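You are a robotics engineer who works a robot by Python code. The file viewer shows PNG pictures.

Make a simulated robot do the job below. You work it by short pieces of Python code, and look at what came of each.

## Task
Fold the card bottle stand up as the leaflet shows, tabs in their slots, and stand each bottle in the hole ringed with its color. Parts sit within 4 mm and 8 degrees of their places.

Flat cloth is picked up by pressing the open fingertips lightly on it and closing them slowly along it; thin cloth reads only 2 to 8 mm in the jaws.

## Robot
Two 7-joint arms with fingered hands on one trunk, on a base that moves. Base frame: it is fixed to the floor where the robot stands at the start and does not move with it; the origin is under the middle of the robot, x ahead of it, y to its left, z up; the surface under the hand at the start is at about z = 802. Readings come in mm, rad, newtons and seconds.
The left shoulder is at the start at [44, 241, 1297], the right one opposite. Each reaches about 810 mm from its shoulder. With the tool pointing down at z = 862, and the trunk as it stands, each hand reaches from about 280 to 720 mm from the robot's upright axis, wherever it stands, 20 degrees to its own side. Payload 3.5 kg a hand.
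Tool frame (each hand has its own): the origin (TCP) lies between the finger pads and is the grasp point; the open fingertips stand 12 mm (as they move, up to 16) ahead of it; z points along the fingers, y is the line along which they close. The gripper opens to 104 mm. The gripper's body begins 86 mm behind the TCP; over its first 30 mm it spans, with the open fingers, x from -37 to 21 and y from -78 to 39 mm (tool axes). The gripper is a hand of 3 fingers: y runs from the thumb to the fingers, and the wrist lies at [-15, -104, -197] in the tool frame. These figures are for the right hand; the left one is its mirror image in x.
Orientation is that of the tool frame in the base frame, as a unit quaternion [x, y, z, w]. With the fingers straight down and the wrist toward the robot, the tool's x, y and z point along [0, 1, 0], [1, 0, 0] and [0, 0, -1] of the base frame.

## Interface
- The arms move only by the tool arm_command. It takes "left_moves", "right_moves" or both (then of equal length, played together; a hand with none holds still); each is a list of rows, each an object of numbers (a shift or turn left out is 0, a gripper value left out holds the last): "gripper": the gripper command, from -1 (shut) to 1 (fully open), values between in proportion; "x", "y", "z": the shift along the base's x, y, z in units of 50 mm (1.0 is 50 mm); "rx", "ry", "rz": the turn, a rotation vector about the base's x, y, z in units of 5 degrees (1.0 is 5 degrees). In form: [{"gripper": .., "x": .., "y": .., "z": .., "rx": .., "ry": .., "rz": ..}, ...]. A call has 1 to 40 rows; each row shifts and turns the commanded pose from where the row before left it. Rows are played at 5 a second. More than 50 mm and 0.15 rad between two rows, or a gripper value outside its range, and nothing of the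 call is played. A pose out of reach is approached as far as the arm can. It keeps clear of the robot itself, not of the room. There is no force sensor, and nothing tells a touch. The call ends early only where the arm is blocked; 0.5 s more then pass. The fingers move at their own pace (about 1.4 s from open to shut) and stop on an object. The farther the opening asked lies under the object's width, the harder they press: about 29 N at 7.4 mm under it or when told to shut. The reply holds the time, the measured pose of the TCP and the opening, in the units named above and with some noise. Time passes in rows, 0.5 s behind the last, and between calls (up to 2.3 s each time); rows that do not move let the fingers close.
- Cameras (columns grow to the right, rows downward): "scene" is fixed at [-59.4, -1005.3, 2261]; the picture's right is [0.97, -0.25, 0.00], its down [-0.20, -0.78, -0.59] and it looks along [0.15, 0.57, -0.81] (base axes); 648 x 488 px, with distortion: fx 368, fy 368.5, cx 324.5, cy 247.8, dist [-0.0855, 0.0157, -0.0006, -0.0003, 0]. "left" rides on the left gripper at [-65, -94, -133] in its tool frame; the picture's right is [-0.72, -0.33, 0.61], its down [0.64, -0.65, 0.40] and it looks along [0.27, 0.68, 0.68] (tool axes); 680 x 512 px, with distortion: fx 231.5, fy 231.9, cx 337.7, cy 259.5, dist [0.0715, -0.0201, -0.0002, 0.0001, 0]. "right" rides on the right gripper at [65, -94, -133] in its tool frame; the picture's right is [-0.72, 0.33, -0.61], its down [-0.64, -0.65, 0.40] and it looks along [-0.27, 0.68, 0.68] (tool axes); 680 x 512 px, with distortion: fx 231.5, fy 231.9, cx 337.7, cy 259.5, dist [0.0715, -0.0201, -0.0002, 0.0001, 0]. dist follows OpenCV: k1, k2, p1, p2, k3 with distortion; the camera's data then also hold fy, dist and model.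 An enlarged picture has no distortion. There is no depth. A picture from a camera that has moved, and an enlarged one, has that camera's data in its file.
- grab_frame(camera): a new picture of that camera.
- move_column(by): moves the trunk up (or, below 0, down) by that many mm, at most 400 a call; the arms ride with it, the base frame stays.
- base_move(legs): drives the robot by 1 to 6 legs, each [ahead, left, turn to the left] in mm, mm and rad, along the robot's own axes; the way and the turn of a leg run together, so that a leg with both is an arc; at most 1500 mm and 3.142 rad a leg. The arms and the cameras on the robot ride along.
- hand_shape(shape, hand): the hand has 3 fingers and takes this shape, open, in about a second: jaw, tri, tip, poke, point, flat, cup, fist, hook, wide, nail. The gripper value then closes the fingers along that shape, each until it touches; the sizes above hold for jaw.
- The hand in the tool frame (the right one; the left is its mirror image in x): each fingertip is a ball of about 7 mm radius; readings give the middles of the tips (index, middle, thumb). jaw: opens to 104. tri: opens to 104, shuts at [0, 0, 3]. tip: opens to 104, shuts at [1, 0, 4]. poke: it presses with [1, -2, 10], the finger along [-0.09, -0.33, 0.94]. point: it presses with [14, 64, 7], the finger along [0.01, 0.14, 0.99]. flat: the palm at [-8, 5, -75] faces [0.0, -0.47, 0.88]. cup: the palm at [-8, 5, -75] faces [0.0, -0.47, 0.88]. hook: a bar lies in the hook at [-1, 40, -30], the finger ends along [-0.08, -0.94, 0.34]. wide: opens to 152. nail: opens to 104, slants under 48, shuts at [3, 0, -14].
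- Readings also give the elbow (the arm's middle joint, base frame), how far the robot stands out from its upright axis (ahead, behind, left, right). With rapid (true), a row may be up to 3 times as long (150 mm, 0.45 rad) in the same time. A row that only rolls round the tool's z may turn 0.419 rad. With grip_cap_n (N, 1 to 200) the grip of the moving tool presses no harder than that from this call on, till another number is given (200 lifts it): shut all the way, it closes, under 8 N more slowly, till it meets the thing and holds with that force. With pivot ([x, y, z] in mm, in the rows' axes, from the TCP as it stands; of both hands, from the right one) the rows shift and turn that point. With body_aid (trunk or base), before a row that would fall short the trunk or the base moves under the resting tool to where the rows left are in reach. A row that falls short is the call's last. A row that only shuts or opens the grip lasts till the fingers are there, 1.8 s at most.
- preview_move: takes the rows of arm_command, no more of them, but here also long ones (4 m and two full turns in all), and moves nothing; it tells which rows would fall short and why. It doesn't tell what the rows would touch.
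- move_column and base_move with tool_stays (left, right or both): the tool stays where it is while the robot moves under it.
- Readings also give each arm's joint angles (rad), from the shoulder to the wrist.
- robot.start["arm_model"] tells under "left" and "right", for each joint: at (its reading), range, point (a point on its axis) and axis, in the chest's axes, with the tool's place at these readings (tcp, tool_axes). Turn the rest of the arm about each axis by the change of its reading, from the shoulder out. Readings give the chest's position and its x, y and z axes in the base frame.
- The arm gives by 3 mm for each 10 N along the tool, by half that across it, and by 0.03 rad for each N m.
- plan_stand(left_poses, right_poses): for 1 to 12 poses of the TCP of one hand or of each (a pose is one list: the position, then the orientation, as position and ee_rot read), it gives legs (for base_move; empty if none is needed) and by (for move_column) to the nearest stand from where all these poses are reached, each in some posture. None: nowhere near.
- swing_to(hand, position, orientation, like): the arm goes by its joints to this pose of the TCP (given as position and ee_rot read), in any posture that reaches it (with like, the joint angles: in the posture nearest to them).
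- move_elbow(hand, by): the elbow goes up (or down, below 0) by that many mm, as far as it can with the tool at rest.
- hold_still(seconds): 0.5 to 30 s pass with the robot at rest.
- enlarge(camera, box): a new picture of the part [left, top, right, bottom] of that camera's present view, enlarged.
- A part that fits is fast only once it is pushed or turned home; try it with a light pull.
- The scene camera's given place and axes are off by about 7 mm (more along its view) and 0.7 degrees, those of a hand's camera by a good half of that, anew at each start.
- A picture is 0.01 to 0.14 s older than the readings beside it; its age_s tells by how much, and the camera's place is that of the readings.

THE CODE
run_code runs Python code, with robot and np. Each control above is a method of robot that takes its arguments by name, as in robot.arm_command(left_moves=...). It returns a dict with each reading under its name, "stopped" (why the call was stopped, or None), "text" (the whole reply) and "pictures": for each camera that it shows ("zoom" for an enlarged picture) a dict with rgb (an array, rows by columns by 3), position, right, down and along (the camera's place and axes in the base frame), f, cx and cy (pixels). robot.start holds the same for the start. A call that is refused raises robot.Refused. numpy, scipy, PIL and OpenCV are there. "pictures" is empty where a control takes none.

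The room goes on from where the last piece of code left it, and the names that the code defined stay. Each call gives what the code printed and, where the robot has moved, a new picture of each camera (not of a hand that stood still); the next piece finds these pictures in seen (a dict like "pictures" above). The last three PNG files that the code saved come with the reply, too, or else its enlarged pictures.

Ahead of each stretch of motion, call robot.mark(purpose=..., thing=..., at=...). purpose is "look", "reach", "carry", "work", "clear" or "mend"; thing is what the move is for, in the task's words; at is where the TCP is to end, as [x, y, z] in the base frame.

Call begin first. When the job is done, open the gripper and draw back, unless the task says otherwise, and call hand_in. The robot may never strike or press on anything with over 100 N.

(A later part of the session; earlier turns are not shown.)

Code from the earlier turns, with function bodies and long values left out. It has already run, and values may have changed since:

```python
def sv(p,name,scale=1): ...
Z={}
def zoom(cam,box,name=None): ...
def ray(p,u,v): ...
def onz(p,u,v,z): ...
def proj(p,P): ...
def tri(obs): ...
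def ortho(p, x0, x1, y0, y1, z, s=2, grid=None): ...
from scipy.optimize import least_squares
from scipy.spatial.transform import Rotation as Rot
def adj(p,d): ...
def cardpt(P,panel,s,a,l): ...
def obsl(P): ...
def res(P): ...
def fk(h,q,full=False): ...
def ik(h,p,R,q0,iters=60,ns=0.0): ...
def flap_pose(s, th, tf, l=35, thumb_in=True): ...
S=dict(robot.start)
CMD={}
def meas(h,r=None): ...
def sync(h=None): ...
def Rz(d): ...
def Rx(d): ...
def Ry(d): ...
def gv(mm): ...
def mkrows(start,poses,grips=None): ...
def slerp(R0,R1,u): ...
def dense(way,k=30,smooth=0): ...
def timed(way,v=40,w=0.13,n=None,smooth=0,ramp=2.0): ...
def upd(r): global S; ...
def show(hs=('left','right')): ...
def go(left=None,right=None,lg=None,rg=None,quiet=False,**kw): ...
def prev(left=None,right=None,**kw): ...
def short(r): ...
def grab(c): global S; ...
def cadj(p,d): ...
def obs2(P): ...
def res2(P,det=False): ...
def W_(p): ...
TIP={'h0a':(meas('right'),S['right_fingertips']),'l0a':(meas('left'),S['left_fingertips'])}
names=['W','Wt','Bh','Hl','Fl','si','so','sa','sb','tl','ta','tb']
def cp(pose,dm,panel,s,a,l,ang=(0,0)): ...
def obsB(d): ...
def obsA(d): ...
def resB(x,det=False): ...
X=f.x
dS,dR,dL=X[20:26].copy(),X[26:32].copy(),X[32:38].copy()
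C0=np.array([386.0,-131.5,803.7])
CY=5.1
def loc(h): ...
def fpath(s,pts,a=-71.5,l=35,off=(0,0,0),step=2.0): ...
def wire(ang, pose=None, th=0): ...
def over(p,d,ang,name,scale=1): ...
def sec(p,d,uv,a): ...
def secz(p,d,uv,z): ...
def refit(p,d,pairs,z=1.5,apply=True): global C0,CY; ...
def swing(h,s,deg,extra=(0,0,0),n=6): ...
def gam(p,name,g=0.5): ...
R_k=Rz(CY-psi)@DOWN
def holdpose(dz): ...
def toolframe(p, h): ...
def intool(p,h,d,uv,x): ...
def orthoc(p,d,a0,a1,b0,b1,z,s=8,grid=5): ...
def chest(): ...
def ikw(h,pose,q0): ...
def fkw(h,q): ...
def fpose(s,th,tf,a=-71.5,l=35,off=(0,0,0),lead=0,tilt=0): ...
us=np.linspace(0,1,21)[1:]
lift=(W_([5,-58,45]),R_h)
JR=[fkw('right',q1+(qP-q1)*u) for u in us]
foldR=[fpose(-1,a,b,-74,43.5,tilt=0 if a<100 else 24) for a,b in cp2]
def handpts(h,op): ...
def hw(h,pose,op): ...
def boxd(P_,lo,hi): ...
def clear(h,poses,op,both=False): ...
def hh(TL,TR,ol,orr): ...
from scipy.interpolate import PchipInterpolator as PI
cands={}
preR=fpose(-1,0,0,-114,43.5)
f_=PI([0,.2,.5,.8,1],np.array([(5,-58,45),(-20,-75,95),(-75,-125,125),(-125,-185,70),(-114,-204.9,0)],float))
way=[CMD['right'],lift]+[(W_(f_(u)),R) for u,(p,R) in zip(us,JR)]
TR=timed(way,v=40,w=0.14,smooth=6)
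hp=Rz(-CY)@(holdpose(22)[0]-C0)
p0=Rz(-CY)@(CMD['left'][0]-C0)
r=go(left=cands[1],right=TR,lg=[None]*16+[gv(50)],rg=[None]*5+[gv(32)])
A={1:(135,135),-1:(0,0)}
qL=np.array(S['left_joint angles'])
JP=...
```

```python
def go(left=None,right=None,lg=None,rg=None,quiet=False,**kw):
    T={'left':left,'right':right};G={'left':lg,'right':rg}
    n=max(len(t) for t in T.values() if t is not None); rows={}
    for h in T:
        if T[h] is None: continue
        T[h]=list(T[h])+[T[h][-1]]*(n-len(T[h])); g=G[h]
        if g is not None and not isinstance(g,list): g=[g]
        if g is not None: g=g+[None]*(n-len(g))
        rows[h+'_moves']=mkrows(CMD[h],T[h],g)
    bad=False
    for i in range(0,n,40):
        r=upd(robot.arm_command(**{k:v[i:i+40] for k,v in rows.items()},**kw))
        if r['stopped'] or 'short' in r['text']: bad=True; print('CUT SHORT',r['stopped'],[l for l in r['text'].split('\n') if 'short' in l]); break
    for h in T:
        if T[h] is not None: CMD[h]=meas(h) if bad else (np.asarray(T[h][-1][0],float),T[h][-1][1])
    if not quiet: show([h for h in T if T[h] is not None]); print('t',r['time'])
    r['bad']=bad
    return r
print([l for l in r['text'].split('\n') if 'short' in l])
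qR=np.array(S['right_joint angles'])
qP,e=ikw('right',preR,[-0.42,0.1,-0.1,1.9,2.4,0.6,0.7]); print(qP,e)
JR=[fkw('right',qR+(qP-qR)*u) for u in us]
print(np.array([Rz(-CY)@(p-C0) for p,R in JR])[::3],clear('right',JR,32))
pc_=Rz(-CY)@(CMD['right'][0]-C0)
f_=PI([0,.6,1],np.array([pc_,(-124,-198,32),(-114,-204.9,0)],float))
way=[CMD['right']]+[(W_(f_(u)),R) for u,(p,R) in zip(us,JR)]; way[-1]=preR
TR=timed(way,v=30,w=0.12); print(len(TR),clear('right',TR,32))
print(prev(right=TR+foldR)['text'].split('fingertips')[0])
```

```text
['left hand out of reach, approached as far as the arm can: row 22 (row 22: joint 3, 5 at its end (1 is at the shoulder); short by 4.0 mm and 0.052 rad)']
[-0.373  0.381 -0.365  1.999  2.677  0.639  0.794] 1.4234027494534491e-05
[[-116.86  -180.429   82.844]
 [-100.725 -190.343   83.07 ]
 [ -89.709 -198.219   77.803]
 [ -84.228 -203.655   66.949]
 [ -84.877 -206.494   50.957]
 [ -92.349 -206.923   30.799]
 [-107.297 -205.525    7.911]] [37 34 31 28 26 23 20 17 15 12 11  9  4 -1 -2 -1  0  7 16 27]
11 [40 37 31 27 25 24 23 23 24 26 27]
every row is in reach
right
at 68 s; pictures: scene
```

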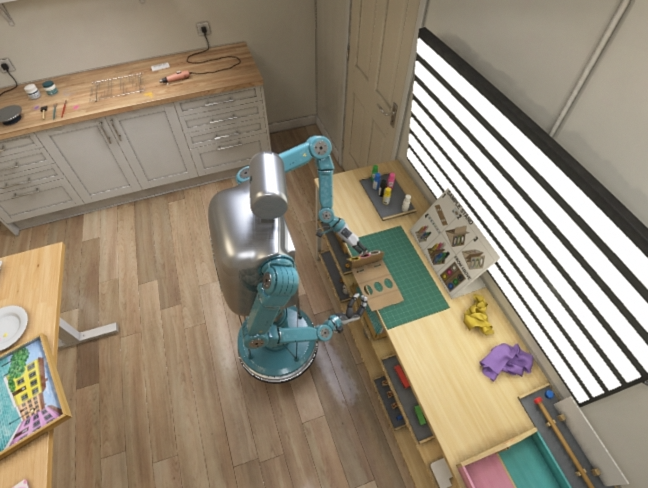

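```python
r=go(right=TR)
tp=holdpose(45)
qT,e=ikw('left',tp,[0.8,0.5,-1.2,1.8,0,-1.4,0.6])
robot.mark(purpose='mend',thing='left arm posture, to hold the folded side',at=[float(x) for x in tp[0]])
try:
    r=upd(robot.swing_to(hand='left',position=[float(x) for x in tp[0]],orientation=[float(x) for x in Rot.from_matrix(tp[1]).as_quat()],like=[float(x) for x in qT]))
    print(r['text'][:500]); CMD['left']=tp; show()
except robot.Refused as e: print('REFUSED',e)
```

```text
right [ 295.9 -343.2  802.6] err [ 0.225  1.981 -1.1  ] [-0.05 -0.06 -0.13] open 31.6 q [-0.374, 0.368, -0.361, 2.002, 2.676, 0.641, 0.785]
t 70.2
time: 73.8
left_position: [375.4, -102.0, 921.9]
left_ee_rot: [0.776, 0.631, -0.004, 0.0]
left_opening: 48.5
left_shape: jaw
left_fingertips: [[-6.1, 32.3, 3.7], [10.3, 31.7, 4.2], [0.0, -32.6, 2.9]]
left_joint angles: [0.827, 0.218, -0.977, 1.801, 0.3, -1.536, 0.784]
left_elbow: [136.3, 157.5, 1030.0]
right_position: [295.8, -343.2, 802.7]
right_ee_rot: [-0.525, 0.473, -0.474, 0.526]
right_opening: 31.6
right_shape: jaw
right_fingertips: [[6.3, 22.9, 3.9], [-11.2, 23.8, 3.9], [0.4, -24.4, 2.4]]
left [ 375.4 -102.   921.9] err [-0.617  0.539 -0.4  ] [-0.29  0.36  0.19] open 48.5 q [0.827, 0.218, -0.977, 1.801, 0.3, -1.536, 0.784]
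right [ 295.8 -343.2  802.7] err [ 0.125  1.981 -1.   ] [ 0.01 -0.11 -0.08] open 31.6 q [-0.374, 0.37, -0.361, 2.005, 2.674, 0.641, 0.784]
at 74 s; pictures: scene, right, left
```

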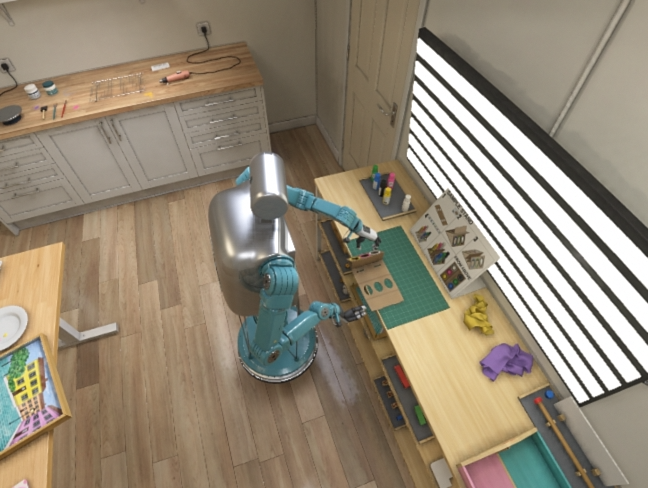

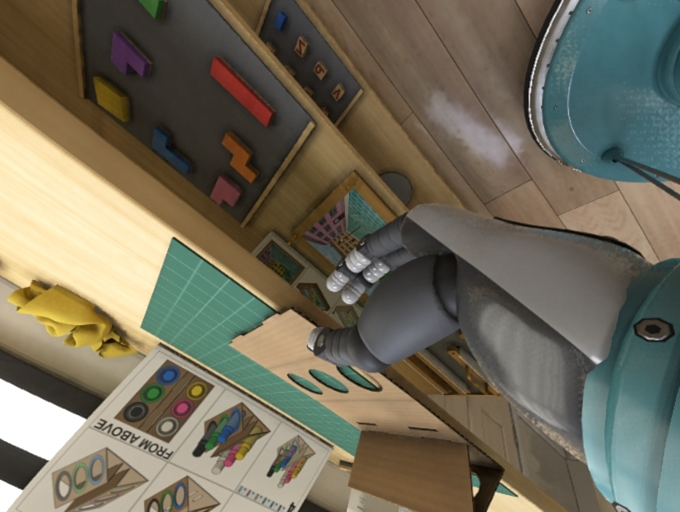

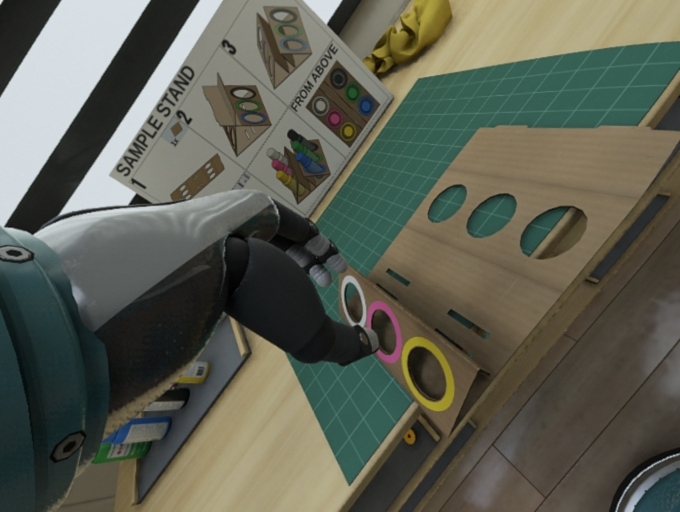

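```python
Z['k1']=zoom('left',[320,240,520,450]); over(Z['k1'],dL,A,'a.png',1.5)
Z['k2']=zoom('right',[215,260,400,410]); over(Z['k2'],dR,A,'b.png',1.5)
Z['k3']=zoom('left',[420,100,680,300]); over(Z['k3'],dL,A,'c.png',1.5)
```

```text
at 74 s; pictures: a.png, b.png, c.png
```

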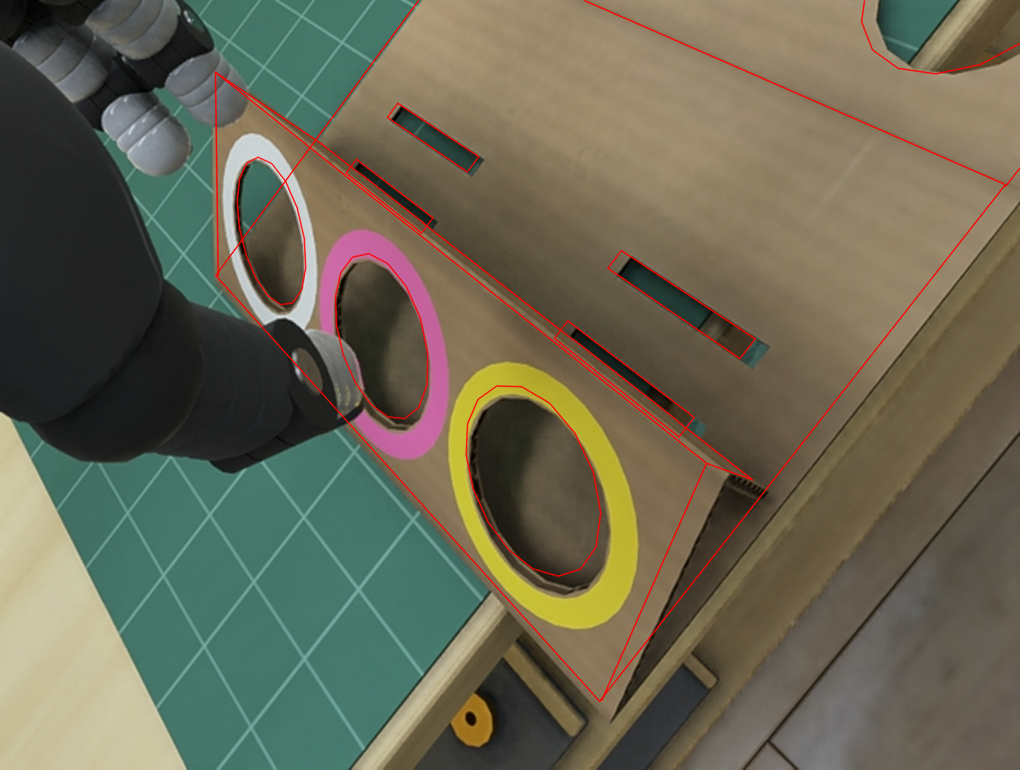

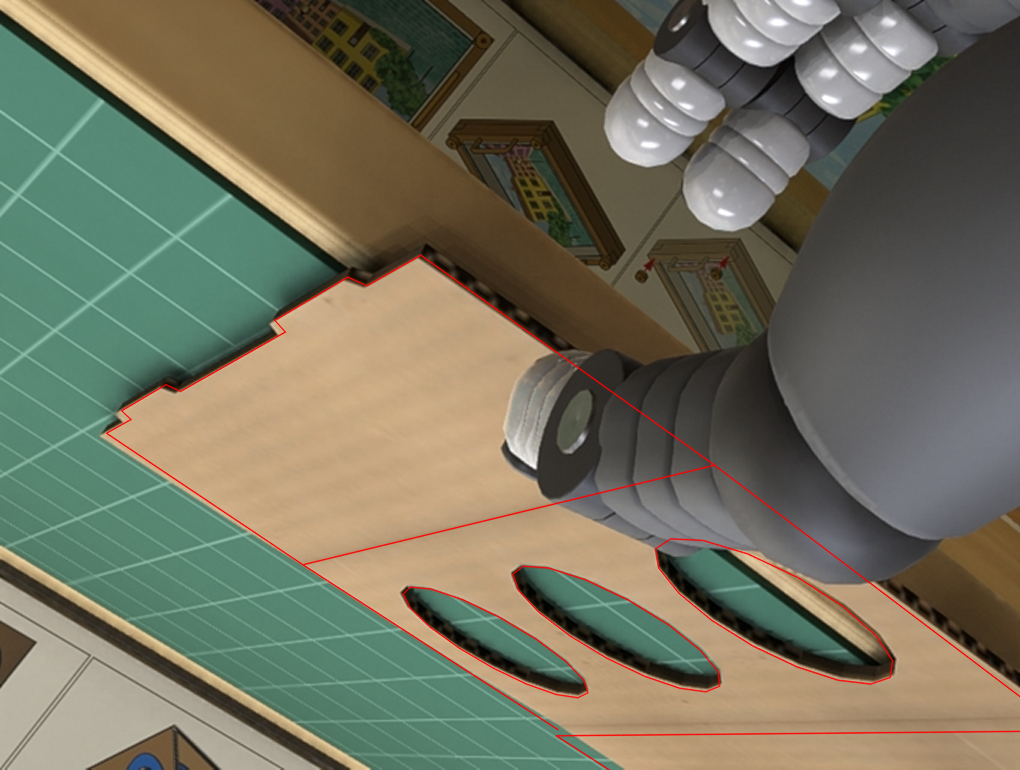

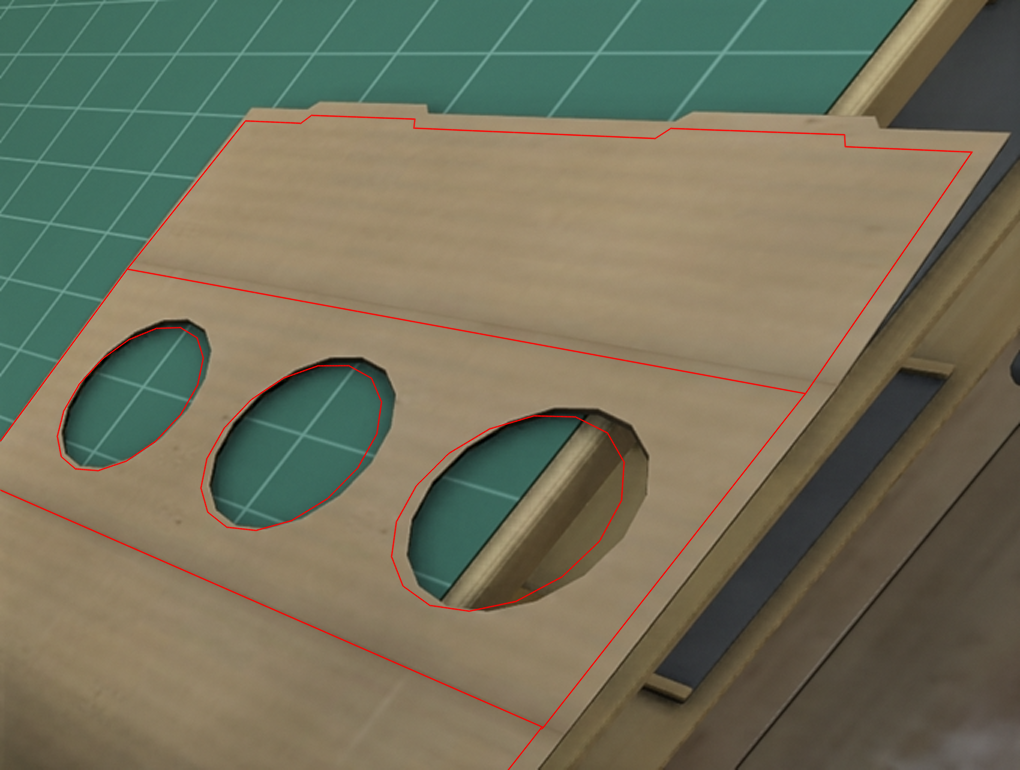

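```python
u15=lambda U:tuple((np.array(U)+.5)/1.5-.5)
def obsC(d):
    w,wt,Fl,si,so,sa,sb,tl,ta,tb=d['W']/2,d['Wt']/2,d['Fl'],d['si'],d['so'],d['sa'],d['sb'],d['tl'],d['ta'],d['tb']
    L=[('k1',(629,257),'B',-1,-sa,so),('k1',(617,274),'B',-1,-sa,si),('k1',(770,347),'B',-1,-sb,so),('k1',(753,369),'B',-1,-sb,si),('k1',(401,106),'B',-1,sb,so),('k1',(391,121),'B',-1,sb,si),('k1',(484,160),'B',-1,sa,so),('k1',(473,177),'B',-1,sa,si),
    ('k3',(252,107),'F',-1,wt,Fl),('k3',(1010,133),'F',-1,-wt,Fl),('k3',(321,101),'F',-1,tb,Fl+tl),('k3',(426,104),'F',-1,ta,Fl+tl),('k3',(693,111),'F',-1,-ta,Fl+tl),('k3',(875,116),'F',-1,-tb,Fl+tl),('k3',(836,384),'F',-1,-w,0),
    ('k2',(422,256),'F',-1,-wt,Fl),('k2',(102,434),'F',-1,wt,Fl),('k2',(347,276),'F',-1,-tb,Fl+tl),('k2',(270,324),'F',-1,-ta,Fl+tl),('k2',(166,385),'F',-1,ta,Fl+tl),('k2',(117,411),'F',-1,tb,Fl+tl)]
    L=[(k,u15(uv),pn,s,a,l) for k,uv,pn,s,a,l in L]
    L+=[('g1',(374,353),'B',-1,-sa,si),('g1',(393,365),'B',-1,-sa,so),('g1',(499,166),'B',-1,sb,si),('g1',(510,175),'B',-1,sb,so),('g1',(457,228),'B',-1,sa,si),('g1',(471,240),'B',-1,sa,so)]
    return L
Z['L2']=grab('left');Z['R2']=grab('right')
TIP['k1']=(meas('left'),S['left_fingertips']);TIP['k2']=(meas('right'),S['right_fingertips'])
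vc={'k1':0,'k3':0,'L2':0,'k2':1,'R2':1,'g1':2}; isL={'k1','k3','L2'}
def resC(y,det=False):
    x=y[:len(X)]; pC=y[len(X):len(X)+4]; aF=y[len(X)+4]; V=y[len(X)+5:].reshape(3,6)
    r=list(resB(x)); d=dict(zip(names,x[:12])); dr,dl=x[26:32],x[32:38]; M1=x[40:43];M2=x[43:46]
    cams={k:cadj(Z[k],(dl if k in isL else dr)+V[vc[k]]) for k in vc}
    for k,uv,pn,s,a,l in obsC(d):
        e=proj(cams[k],cp(pC,d,pn,s,a,l,(0,aF)))-uv; r+=list(e/1.2)
        if det and np.abs(e).max()>2: print(k,uv,e)
    for k,uv in[('L2',(419,77)),('R2',(142,328))]:
        e=proj(cams[k],M1)-uv; r+=list(e/1.0)
        if det: print('mat',k,e)
    for k,i,uv in[('k1',0,(219,97)),('k1',1,(160,145)),('k2',0,(647,125)),('k2',1,(725,189))]:
        (p,R),ft=TIP[k]; e=proj(cadj(Z[k],dl if k in isL else dr),p+R@np.array(ft[i]))-u15(uv); r+=list(e/3)
        if det: print('tip',k,e)
    r+=[(pC[3]-x[19])/.3,aF/.02]+list((V/np.array([.6]*3+[.002]*3)).ravel())
    return np.array(r)
f=least_squares(resC,np.r_[X,C0[0],C0[1],np.radians(CY),805.2,0,np.zeros(18)],loss='soft_l1',x_scale='jac'); Y=f.x
sd=np.sqrt(np.diag(np.linalg.inv(f.jac.T@f.jac))); n=len(X)
print('C',Y[n:n+4],np.degrees(Y[n+2]),np.degrees(Y[n+4]),'sd',sd[n:n+4]);print(Y[26:32],Y[32:38],sd[26:38]);print(Y[n+5:].reshape(3,6)); print(Y[:12]); _=resC(Y,True)
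```

```text
C [ 385.228 -129.351    0.104  805.327] 5.958501384819538 0.5864338668113284 sd [0.906 0.503 0.002 0.738]
[-1.59  -1.743  2.195  0.009  0.005  0.005] [-1.576  5.513  1.906 -0.002  0.     0.001] [0.477 0.473 1.135 0.002 0.002 0.002 0.699 0.613 1.42  0.002 0.003 0.003]
[[ 0.086 -0.185  0.295  0.    -0.     0.001]
 [-0.128  0.306 -0.108 -0.001 -0.001 -0.   ]
 [ 0.097  0.1   -0.36   0.     0.     0.   ]]
[164.194 158.278  74.221  87.593  60.608   8.939  15.158  25.634  62.629   3.133  29.048  59.155]
k2 (np.float64(110.5), np.float64(256.5)) [-2.223  0.316]
mat L2 [-0.736  0.025]
mat R2 [-2.323 -0.415]
tip k1 [-0.23   0.523]
tip k1 [5.624 1.105]
tip k2 [ 2.341 -1.806]
tip k2 [ 5.363 -1.668]
at 74 s; pictures: none, as the robot has not moved
```

```python
dS,dR,dL=Y[20:26].copy(),Y[26:32].copy(),Y[32:38].copy()
C0=np.array([385.3,-129.35,803.8]); CY=5.96; BH,HL,FL=74.1,87.45,60.5
CMD['right']=(np.array([295.85,-343.2,802.9]),CMD['right'][1]); CMD['left']=(np.array([375.5,-102.1,922.0]),CMD['left'][1])
tipi=np.array([-6.1,32.3,3.7])
gR=fpose(-1,0,0,-74,43.0)
robot.mark(purpose='reach',thing='right flap of the card',at=[float(x) for x in gR[0]])
r=go(left=timed([CMD['left'],holdpose(2.5)],n=6),right=timed([CMD['right'],gR],n=6))
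print(loc('right')[0],Rz(-CY)@(meas('left')[0]+meas('left')[1]@S['left_fingertips'][0]-C0))
r=go(left=[holdpose(0),holdpose(-2.2)]); print(S['left_fingertips'],Rz(-CY)@(meas('left')[0]+meas('left')[1]@S['left_fingertips'][0]-C0))
Z['k1']=zoom('left',[300,230,440,370],'a.png')
Z['k2']=zoom('right',[250,240,400,380],'b.png')
sv(zoom('scene',[340,235,400,285]),'c.png')
```

```text
left [ 374.1 -103.3  881.7] err [ 0.53  -1.022  1.4  ] [-0.06  0.25 -0.06] open 48.5 q [0.766, 0.227, -1.011, 1.742, 0.246, -1.429, 0.787]
right [ 331.8 -339.9  806.7] err [-1.139  0.578  2.9  ] [ 0.01 -0.23  0.01] open 31.6 q [-0.244, 0.379, -0.387, 1.944, 2.754, 0.684, 0.756]
t 75.4
[ -75.073 -203.857    2.9  ] [20.389 11.299 74.08 ]
left [ 375.1 -103.   877.1] err [ 1.53  -0.722  1.5  ] [-0.25 -0.06  0.03] open 48.4 q [0.759, 0.227, -1.014, 1.733, 0.236, -1.41, 0.789]
t 76.3
[[-6.1, 31.4, 3.6], [10.3, 31.7, 4.2], [0.0, -32.6, 2.9]] [20.601 11.801 69.783]
at 76 s; pictures: scene, right, left, a.png, b.png, c.png
```

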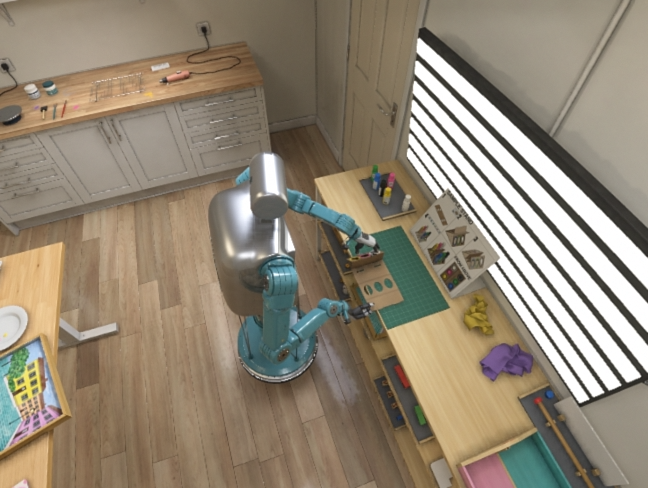

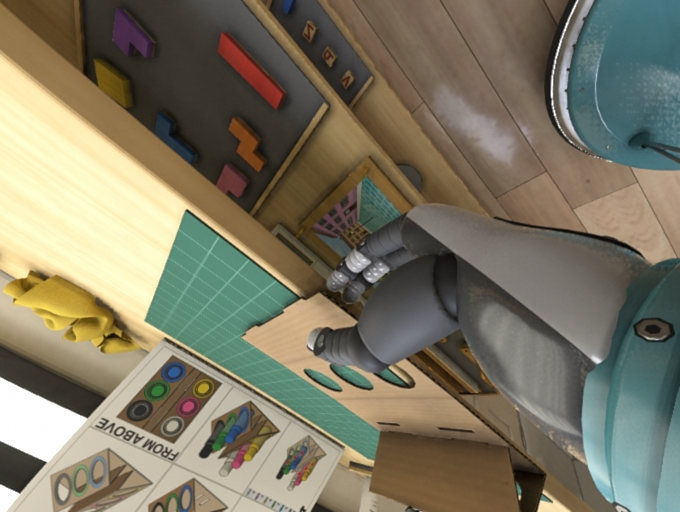

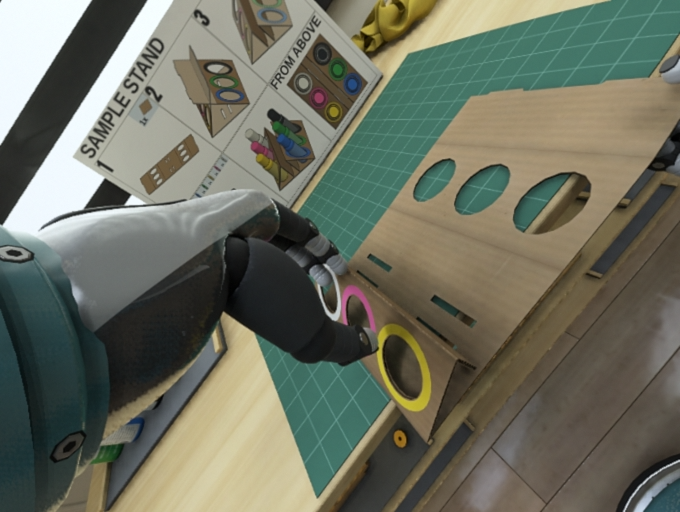

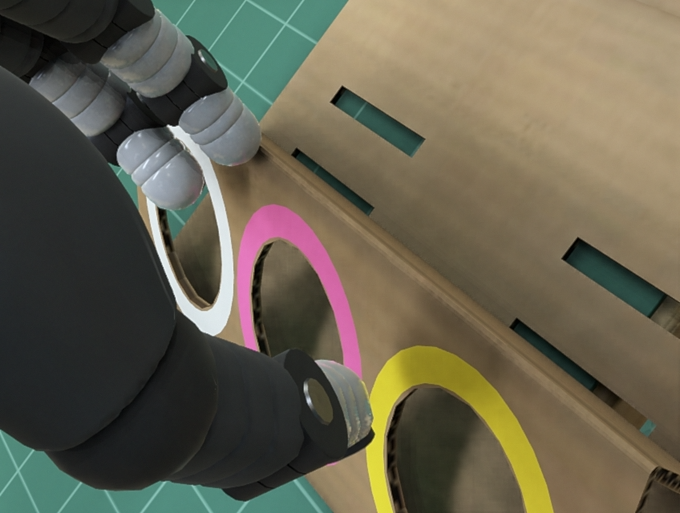

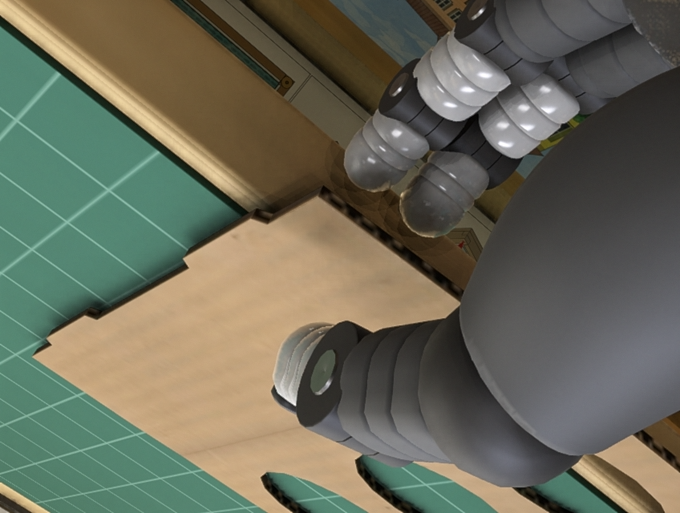

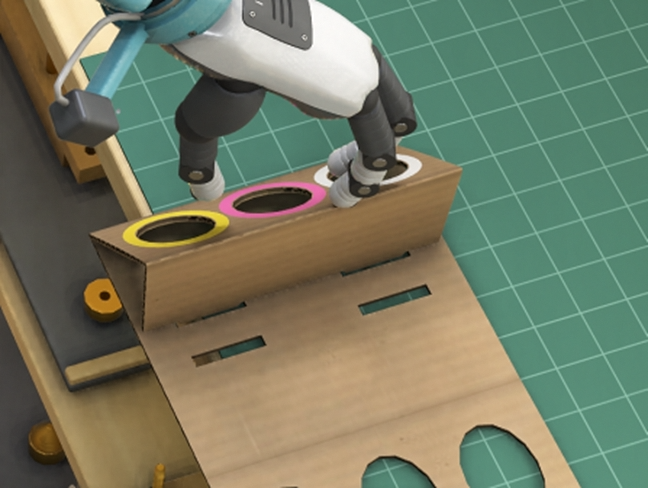

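```python
p,R=CMD['right']
r=go(left=[holdpose(-4)],right=[(p+Rz(CY)@[1.0,-0.5,-2.2],R)]); print(S['left_fingertips'],loc('right')[0])
r=go(right=[CMD['right']],rg=-1,grip_cap_n=15); print(S['right_fingertips'],loc('right')[0])
Z['k2']=zoom('right',[250,240,400,380],'a.png')
print(sec(Z['k2'],dR,(321,193),-78.9))
```

```text
left [ 375.7 -103.1  877.8] err [ 2.13  -0.822  4.   ] [-0.44 -0.36 -0.13] open 49.5 q [0.756, 0.229, -1.014, 1.733, 0.23, -1.401, 0.791]
right [ 332.9 -340.8  801.8] err [-1.086  0.072  0.2  ] [ 0.07 -0.17 -0.05] open 31.6 q [-0.243, 0.375, -0.387, 1.927, 2.751, 0.674, 0.759]
t 77.1
[[-5.2, 30.1, 4.5], [10.3, 31.7, 4.2], [0.0, -32.6, 2.9]] [ -74.072 -204.866   -2.   ]
right [ 333.2 -340.6  802.2] err [-0.786  0.272  0.6  ] [ 0.01 -0.11 -0.  ] open 0.0 q [-0.241, 0.377, -0.387, 1.929, 2.752, 0.674, 0.757]
t 78.8
[[6.4, 3.2, 4.2], [-11.5, 5.0, 3.0], [0.0, -8.9, 2.9]] [ -73.753 -204.698   -1.6  ]
[-223.003   -1.966]
at 79 s; pictures: scene, right, a.png
```

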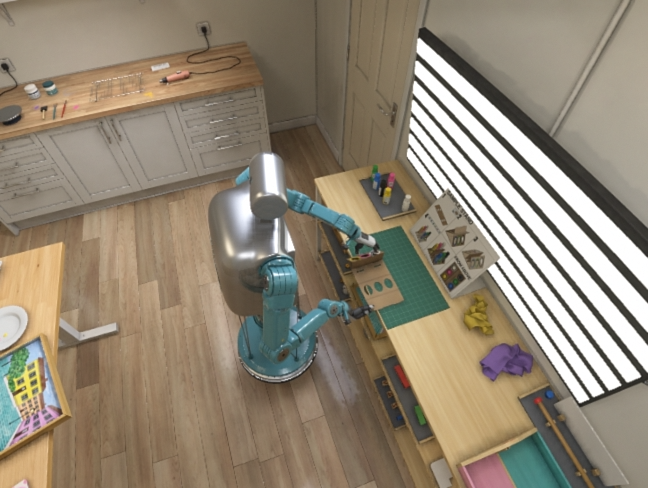

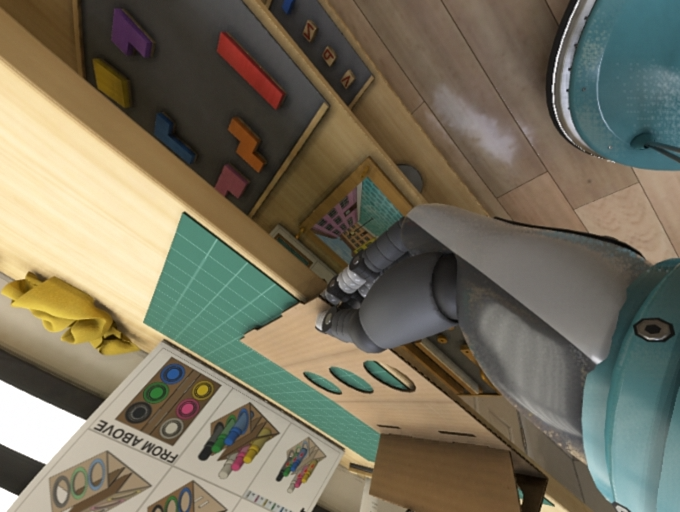

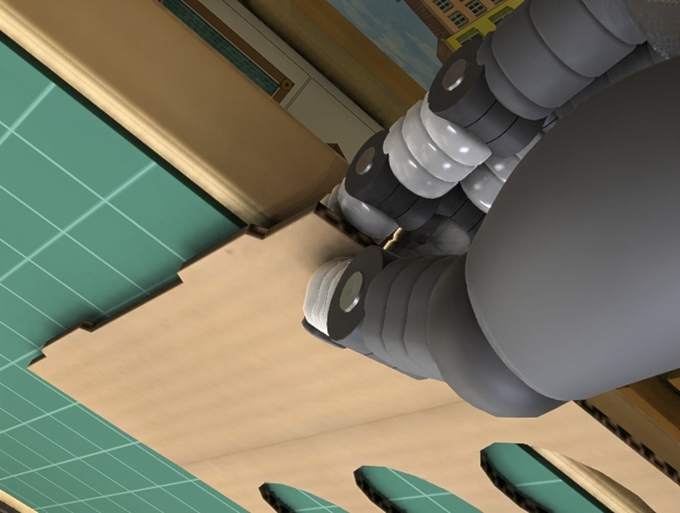

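```python
def fpath2(s,pts,a,l,step=2.0,off=(0,0,0)):
    out=[]; pts=np.array(pts,float)
    for A0,A1 in zip(pts[:-1],pts[1:]):
        n=max(1,int(np.abs(A1-A0).max()/step))
        for u in np.linspace(0,1,n+1)[1:]:
            th,tf,ld,tl=A0+(A1-A0)*u; out.append(fpose(s,th,tf,a,l,off,ld,tl))
    return out
robot.mark(purpose='work',thing='right side of the card',at=[float(x) for x in fpose(-1,135,135,-74,43)[0]])
P1_=[(0,0,0,0),(25,0,1,0),(35,8,2,0),(45,20,3,0),(52,45,4,0)]
P2_=[(52,45,4,0),(58,80,5,0),(64,110,5,0),(76,130,5,0),(90,135,5,0)]
P3_=[(90,135,5,0),(105,135,5,14),(118,135,5,24)]
T=timed([CMD['right']]+fpath2(-1,P1_+P2_[1:],-73,43.1),v=13,w=0.12)
print(len(T),prev(right=T[1::2]+fpath2(-1,P3_,-73,43.1,step=8)+[fpose(-1,135,135,-73,43.1,lead=5,tilt=24)])['text'].split('fingertips')[0])
T1=timed([CMD['right']]+fpath2(-1,P1_,-73,43.1),v=13,w=0.12)
r=go(right=T1); print(S['right_fingertips'],loc('right')[0]); show(['left'])
A={1:(135,135),-1:(52,45)}
over(grab('left'),dL,A,'a.png',1.5); Z['k2']=zoom('right',[250,240,400,380],'b.png')
```

```text
37 every row is in reach
right 
right [ 325.3 -260.1  917.1] err [-0.134 -1.146  1.61 ] [ 0.05 -0.38  0.18] open 0.0 q [0.045, 0.169, -0.909, 1.63, 1.508, 1.527, -0.037]
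t 83.0
[[9.8, 2.9, 3.7], [-10.3, 3.4, 2.3], [3.2, -10.0, 3.1]] [ -73.252 -123.813  113.3  ]
left [ 375.  -104.3  876.6] err [ 1.43  -2.022  2.8  ] [-0.46 -0.52 -0.13] open 50.2 q [0.756, 0.227, -1.014, 1.73, 0.23, -1.4, 0.789]
at 83 s; pictures: scene, right, a.png, b.png
```

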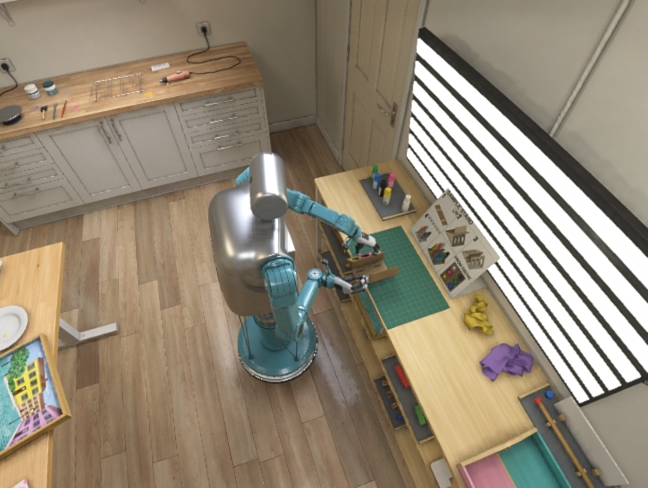

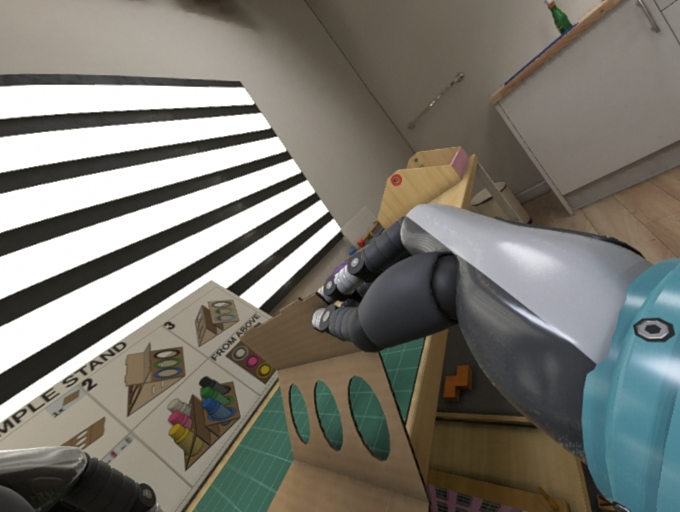

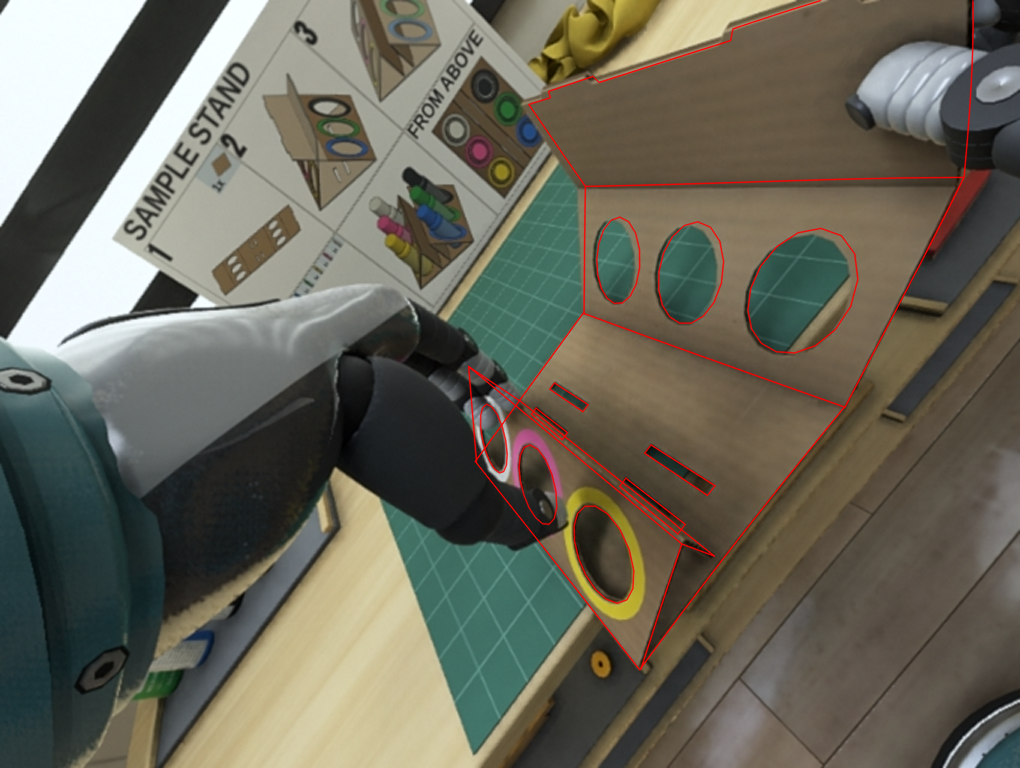

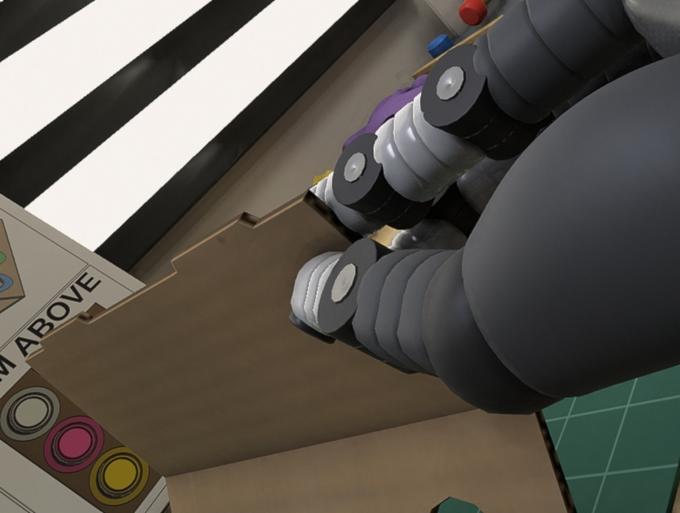

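```python
T2=timed([CMD['right']]+fpath2(-1,P2_+[(100,135,5,6)],-73,43.6),v=13,w=0.12)
r=go(right=T2); print(S['right_fingertips'],loc('right')[0]); show(['left'])
A={1:(135,135),-1:(100,135)}
over(grab('left'),dL,A,'a.png',1.5); Z['k1']=zoom('left',[340,130,620,400]); over(Z['k1'],dL,A,'b.png',1.5); Z['k2']=zoom('right',[210,230,400,400]); gam(Z['k2'],'c.png')
```

```text
right [ 315.4 -171.7  854.5] err [-0.867 -0.734  0.477] [ 0.01 -0.18 -0.24] open 0.0 q [0.253, 0.499, -1.166, 1.412, 0.721, 0.922, -1.477]
t 88.1
[[6.6, 3.2, 4.4], [-11.8, 3.4, 3.9], [0.6, -9.1, 2.7]] [-73.92  -34.863  50.7  ]
left [ 375.3 -104.1  876.6] err [ 1.73  -1.822  2.8  ] [-0.46 -0.52 -0.13] open 49.7 q [0.756, 0.227, -1.016, 1.728, 0.229, -1.398, 0.789]
at 88 s; pictures: scene, right, a.png, b.png, c.png
```

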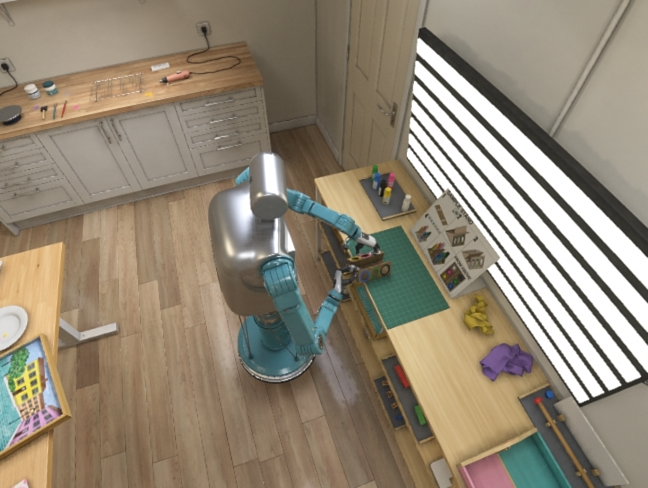

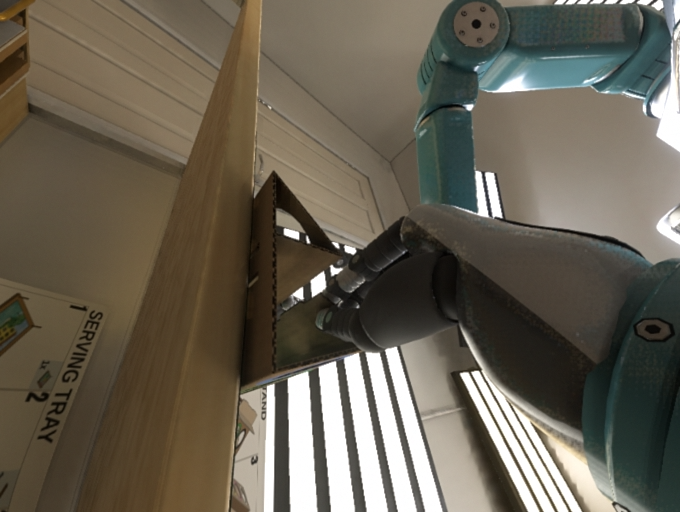

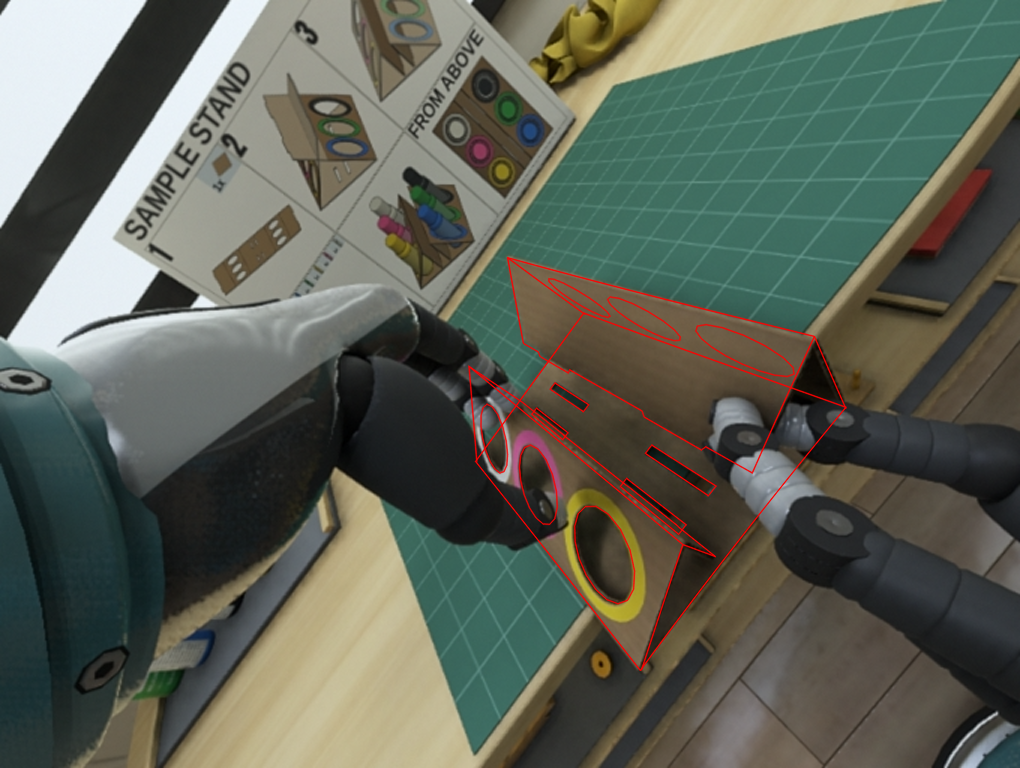

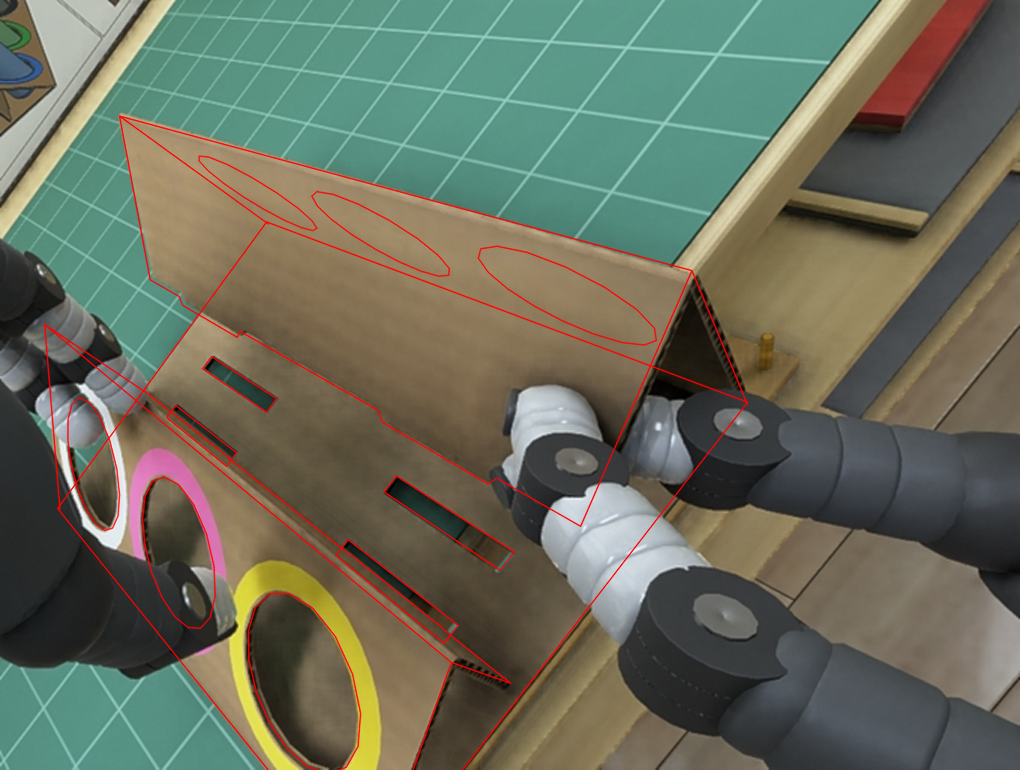

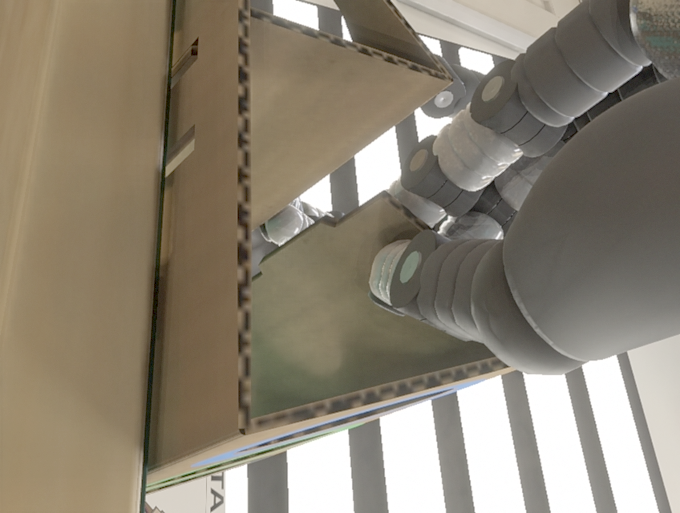

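```python
T3=timed([CMD['right']]+fpath2(-1,[(100,135,5,6),(110,135,5,18),(121,135,5,24)],-73,43.6),v=8,w=0.08)
print(short(prev(right=T3+[fpose(-1,135,135,-73,43.6,lead=5,tilt=24)])))
r=go(right=T3); print(S['right_fingertips'],loc('right')[0]); show(['left'])
A={1:(135,135),-1:(121,135)}
Z['k1']=zoom('left',[350,220,560,420]); over(Z['k1'],dL,A,'a.png',1.5); sv(orthoc(Z['k1'],dL,-130,-20,-70,50,42,7),'b.png'); Z['k2']=zoom('right',[230,230,400,380]); gam(Z['k2'],'c.png')
```

```text
ok
right [ 314.7 -156.6  837.7] err [-0.364  0.109  1.468] [ 0.14 -0.06 -0.45] open 0.0 q [0.473, 0.625, -1.347, 1.407, 0.468, 0.745, -1.368]
t 90.3
[[6.4, 4.2, 5.2], [-11.7, 5.2, 4.3], [1.4, -8.4, 2.1]] [-73.048 -19.772  33.9  ]
left [ 375.6 -103.2  876.3] err [ 2.03  -0.922  2.5  ] [-0.46 -0.52 -0.06] open 50.0 q [0.756, 0.227, -1.016, 1.728, 0.229, -1.398, 0.791]
at 90 s; pictures: scene, right, a.png, b.png, c.png
```

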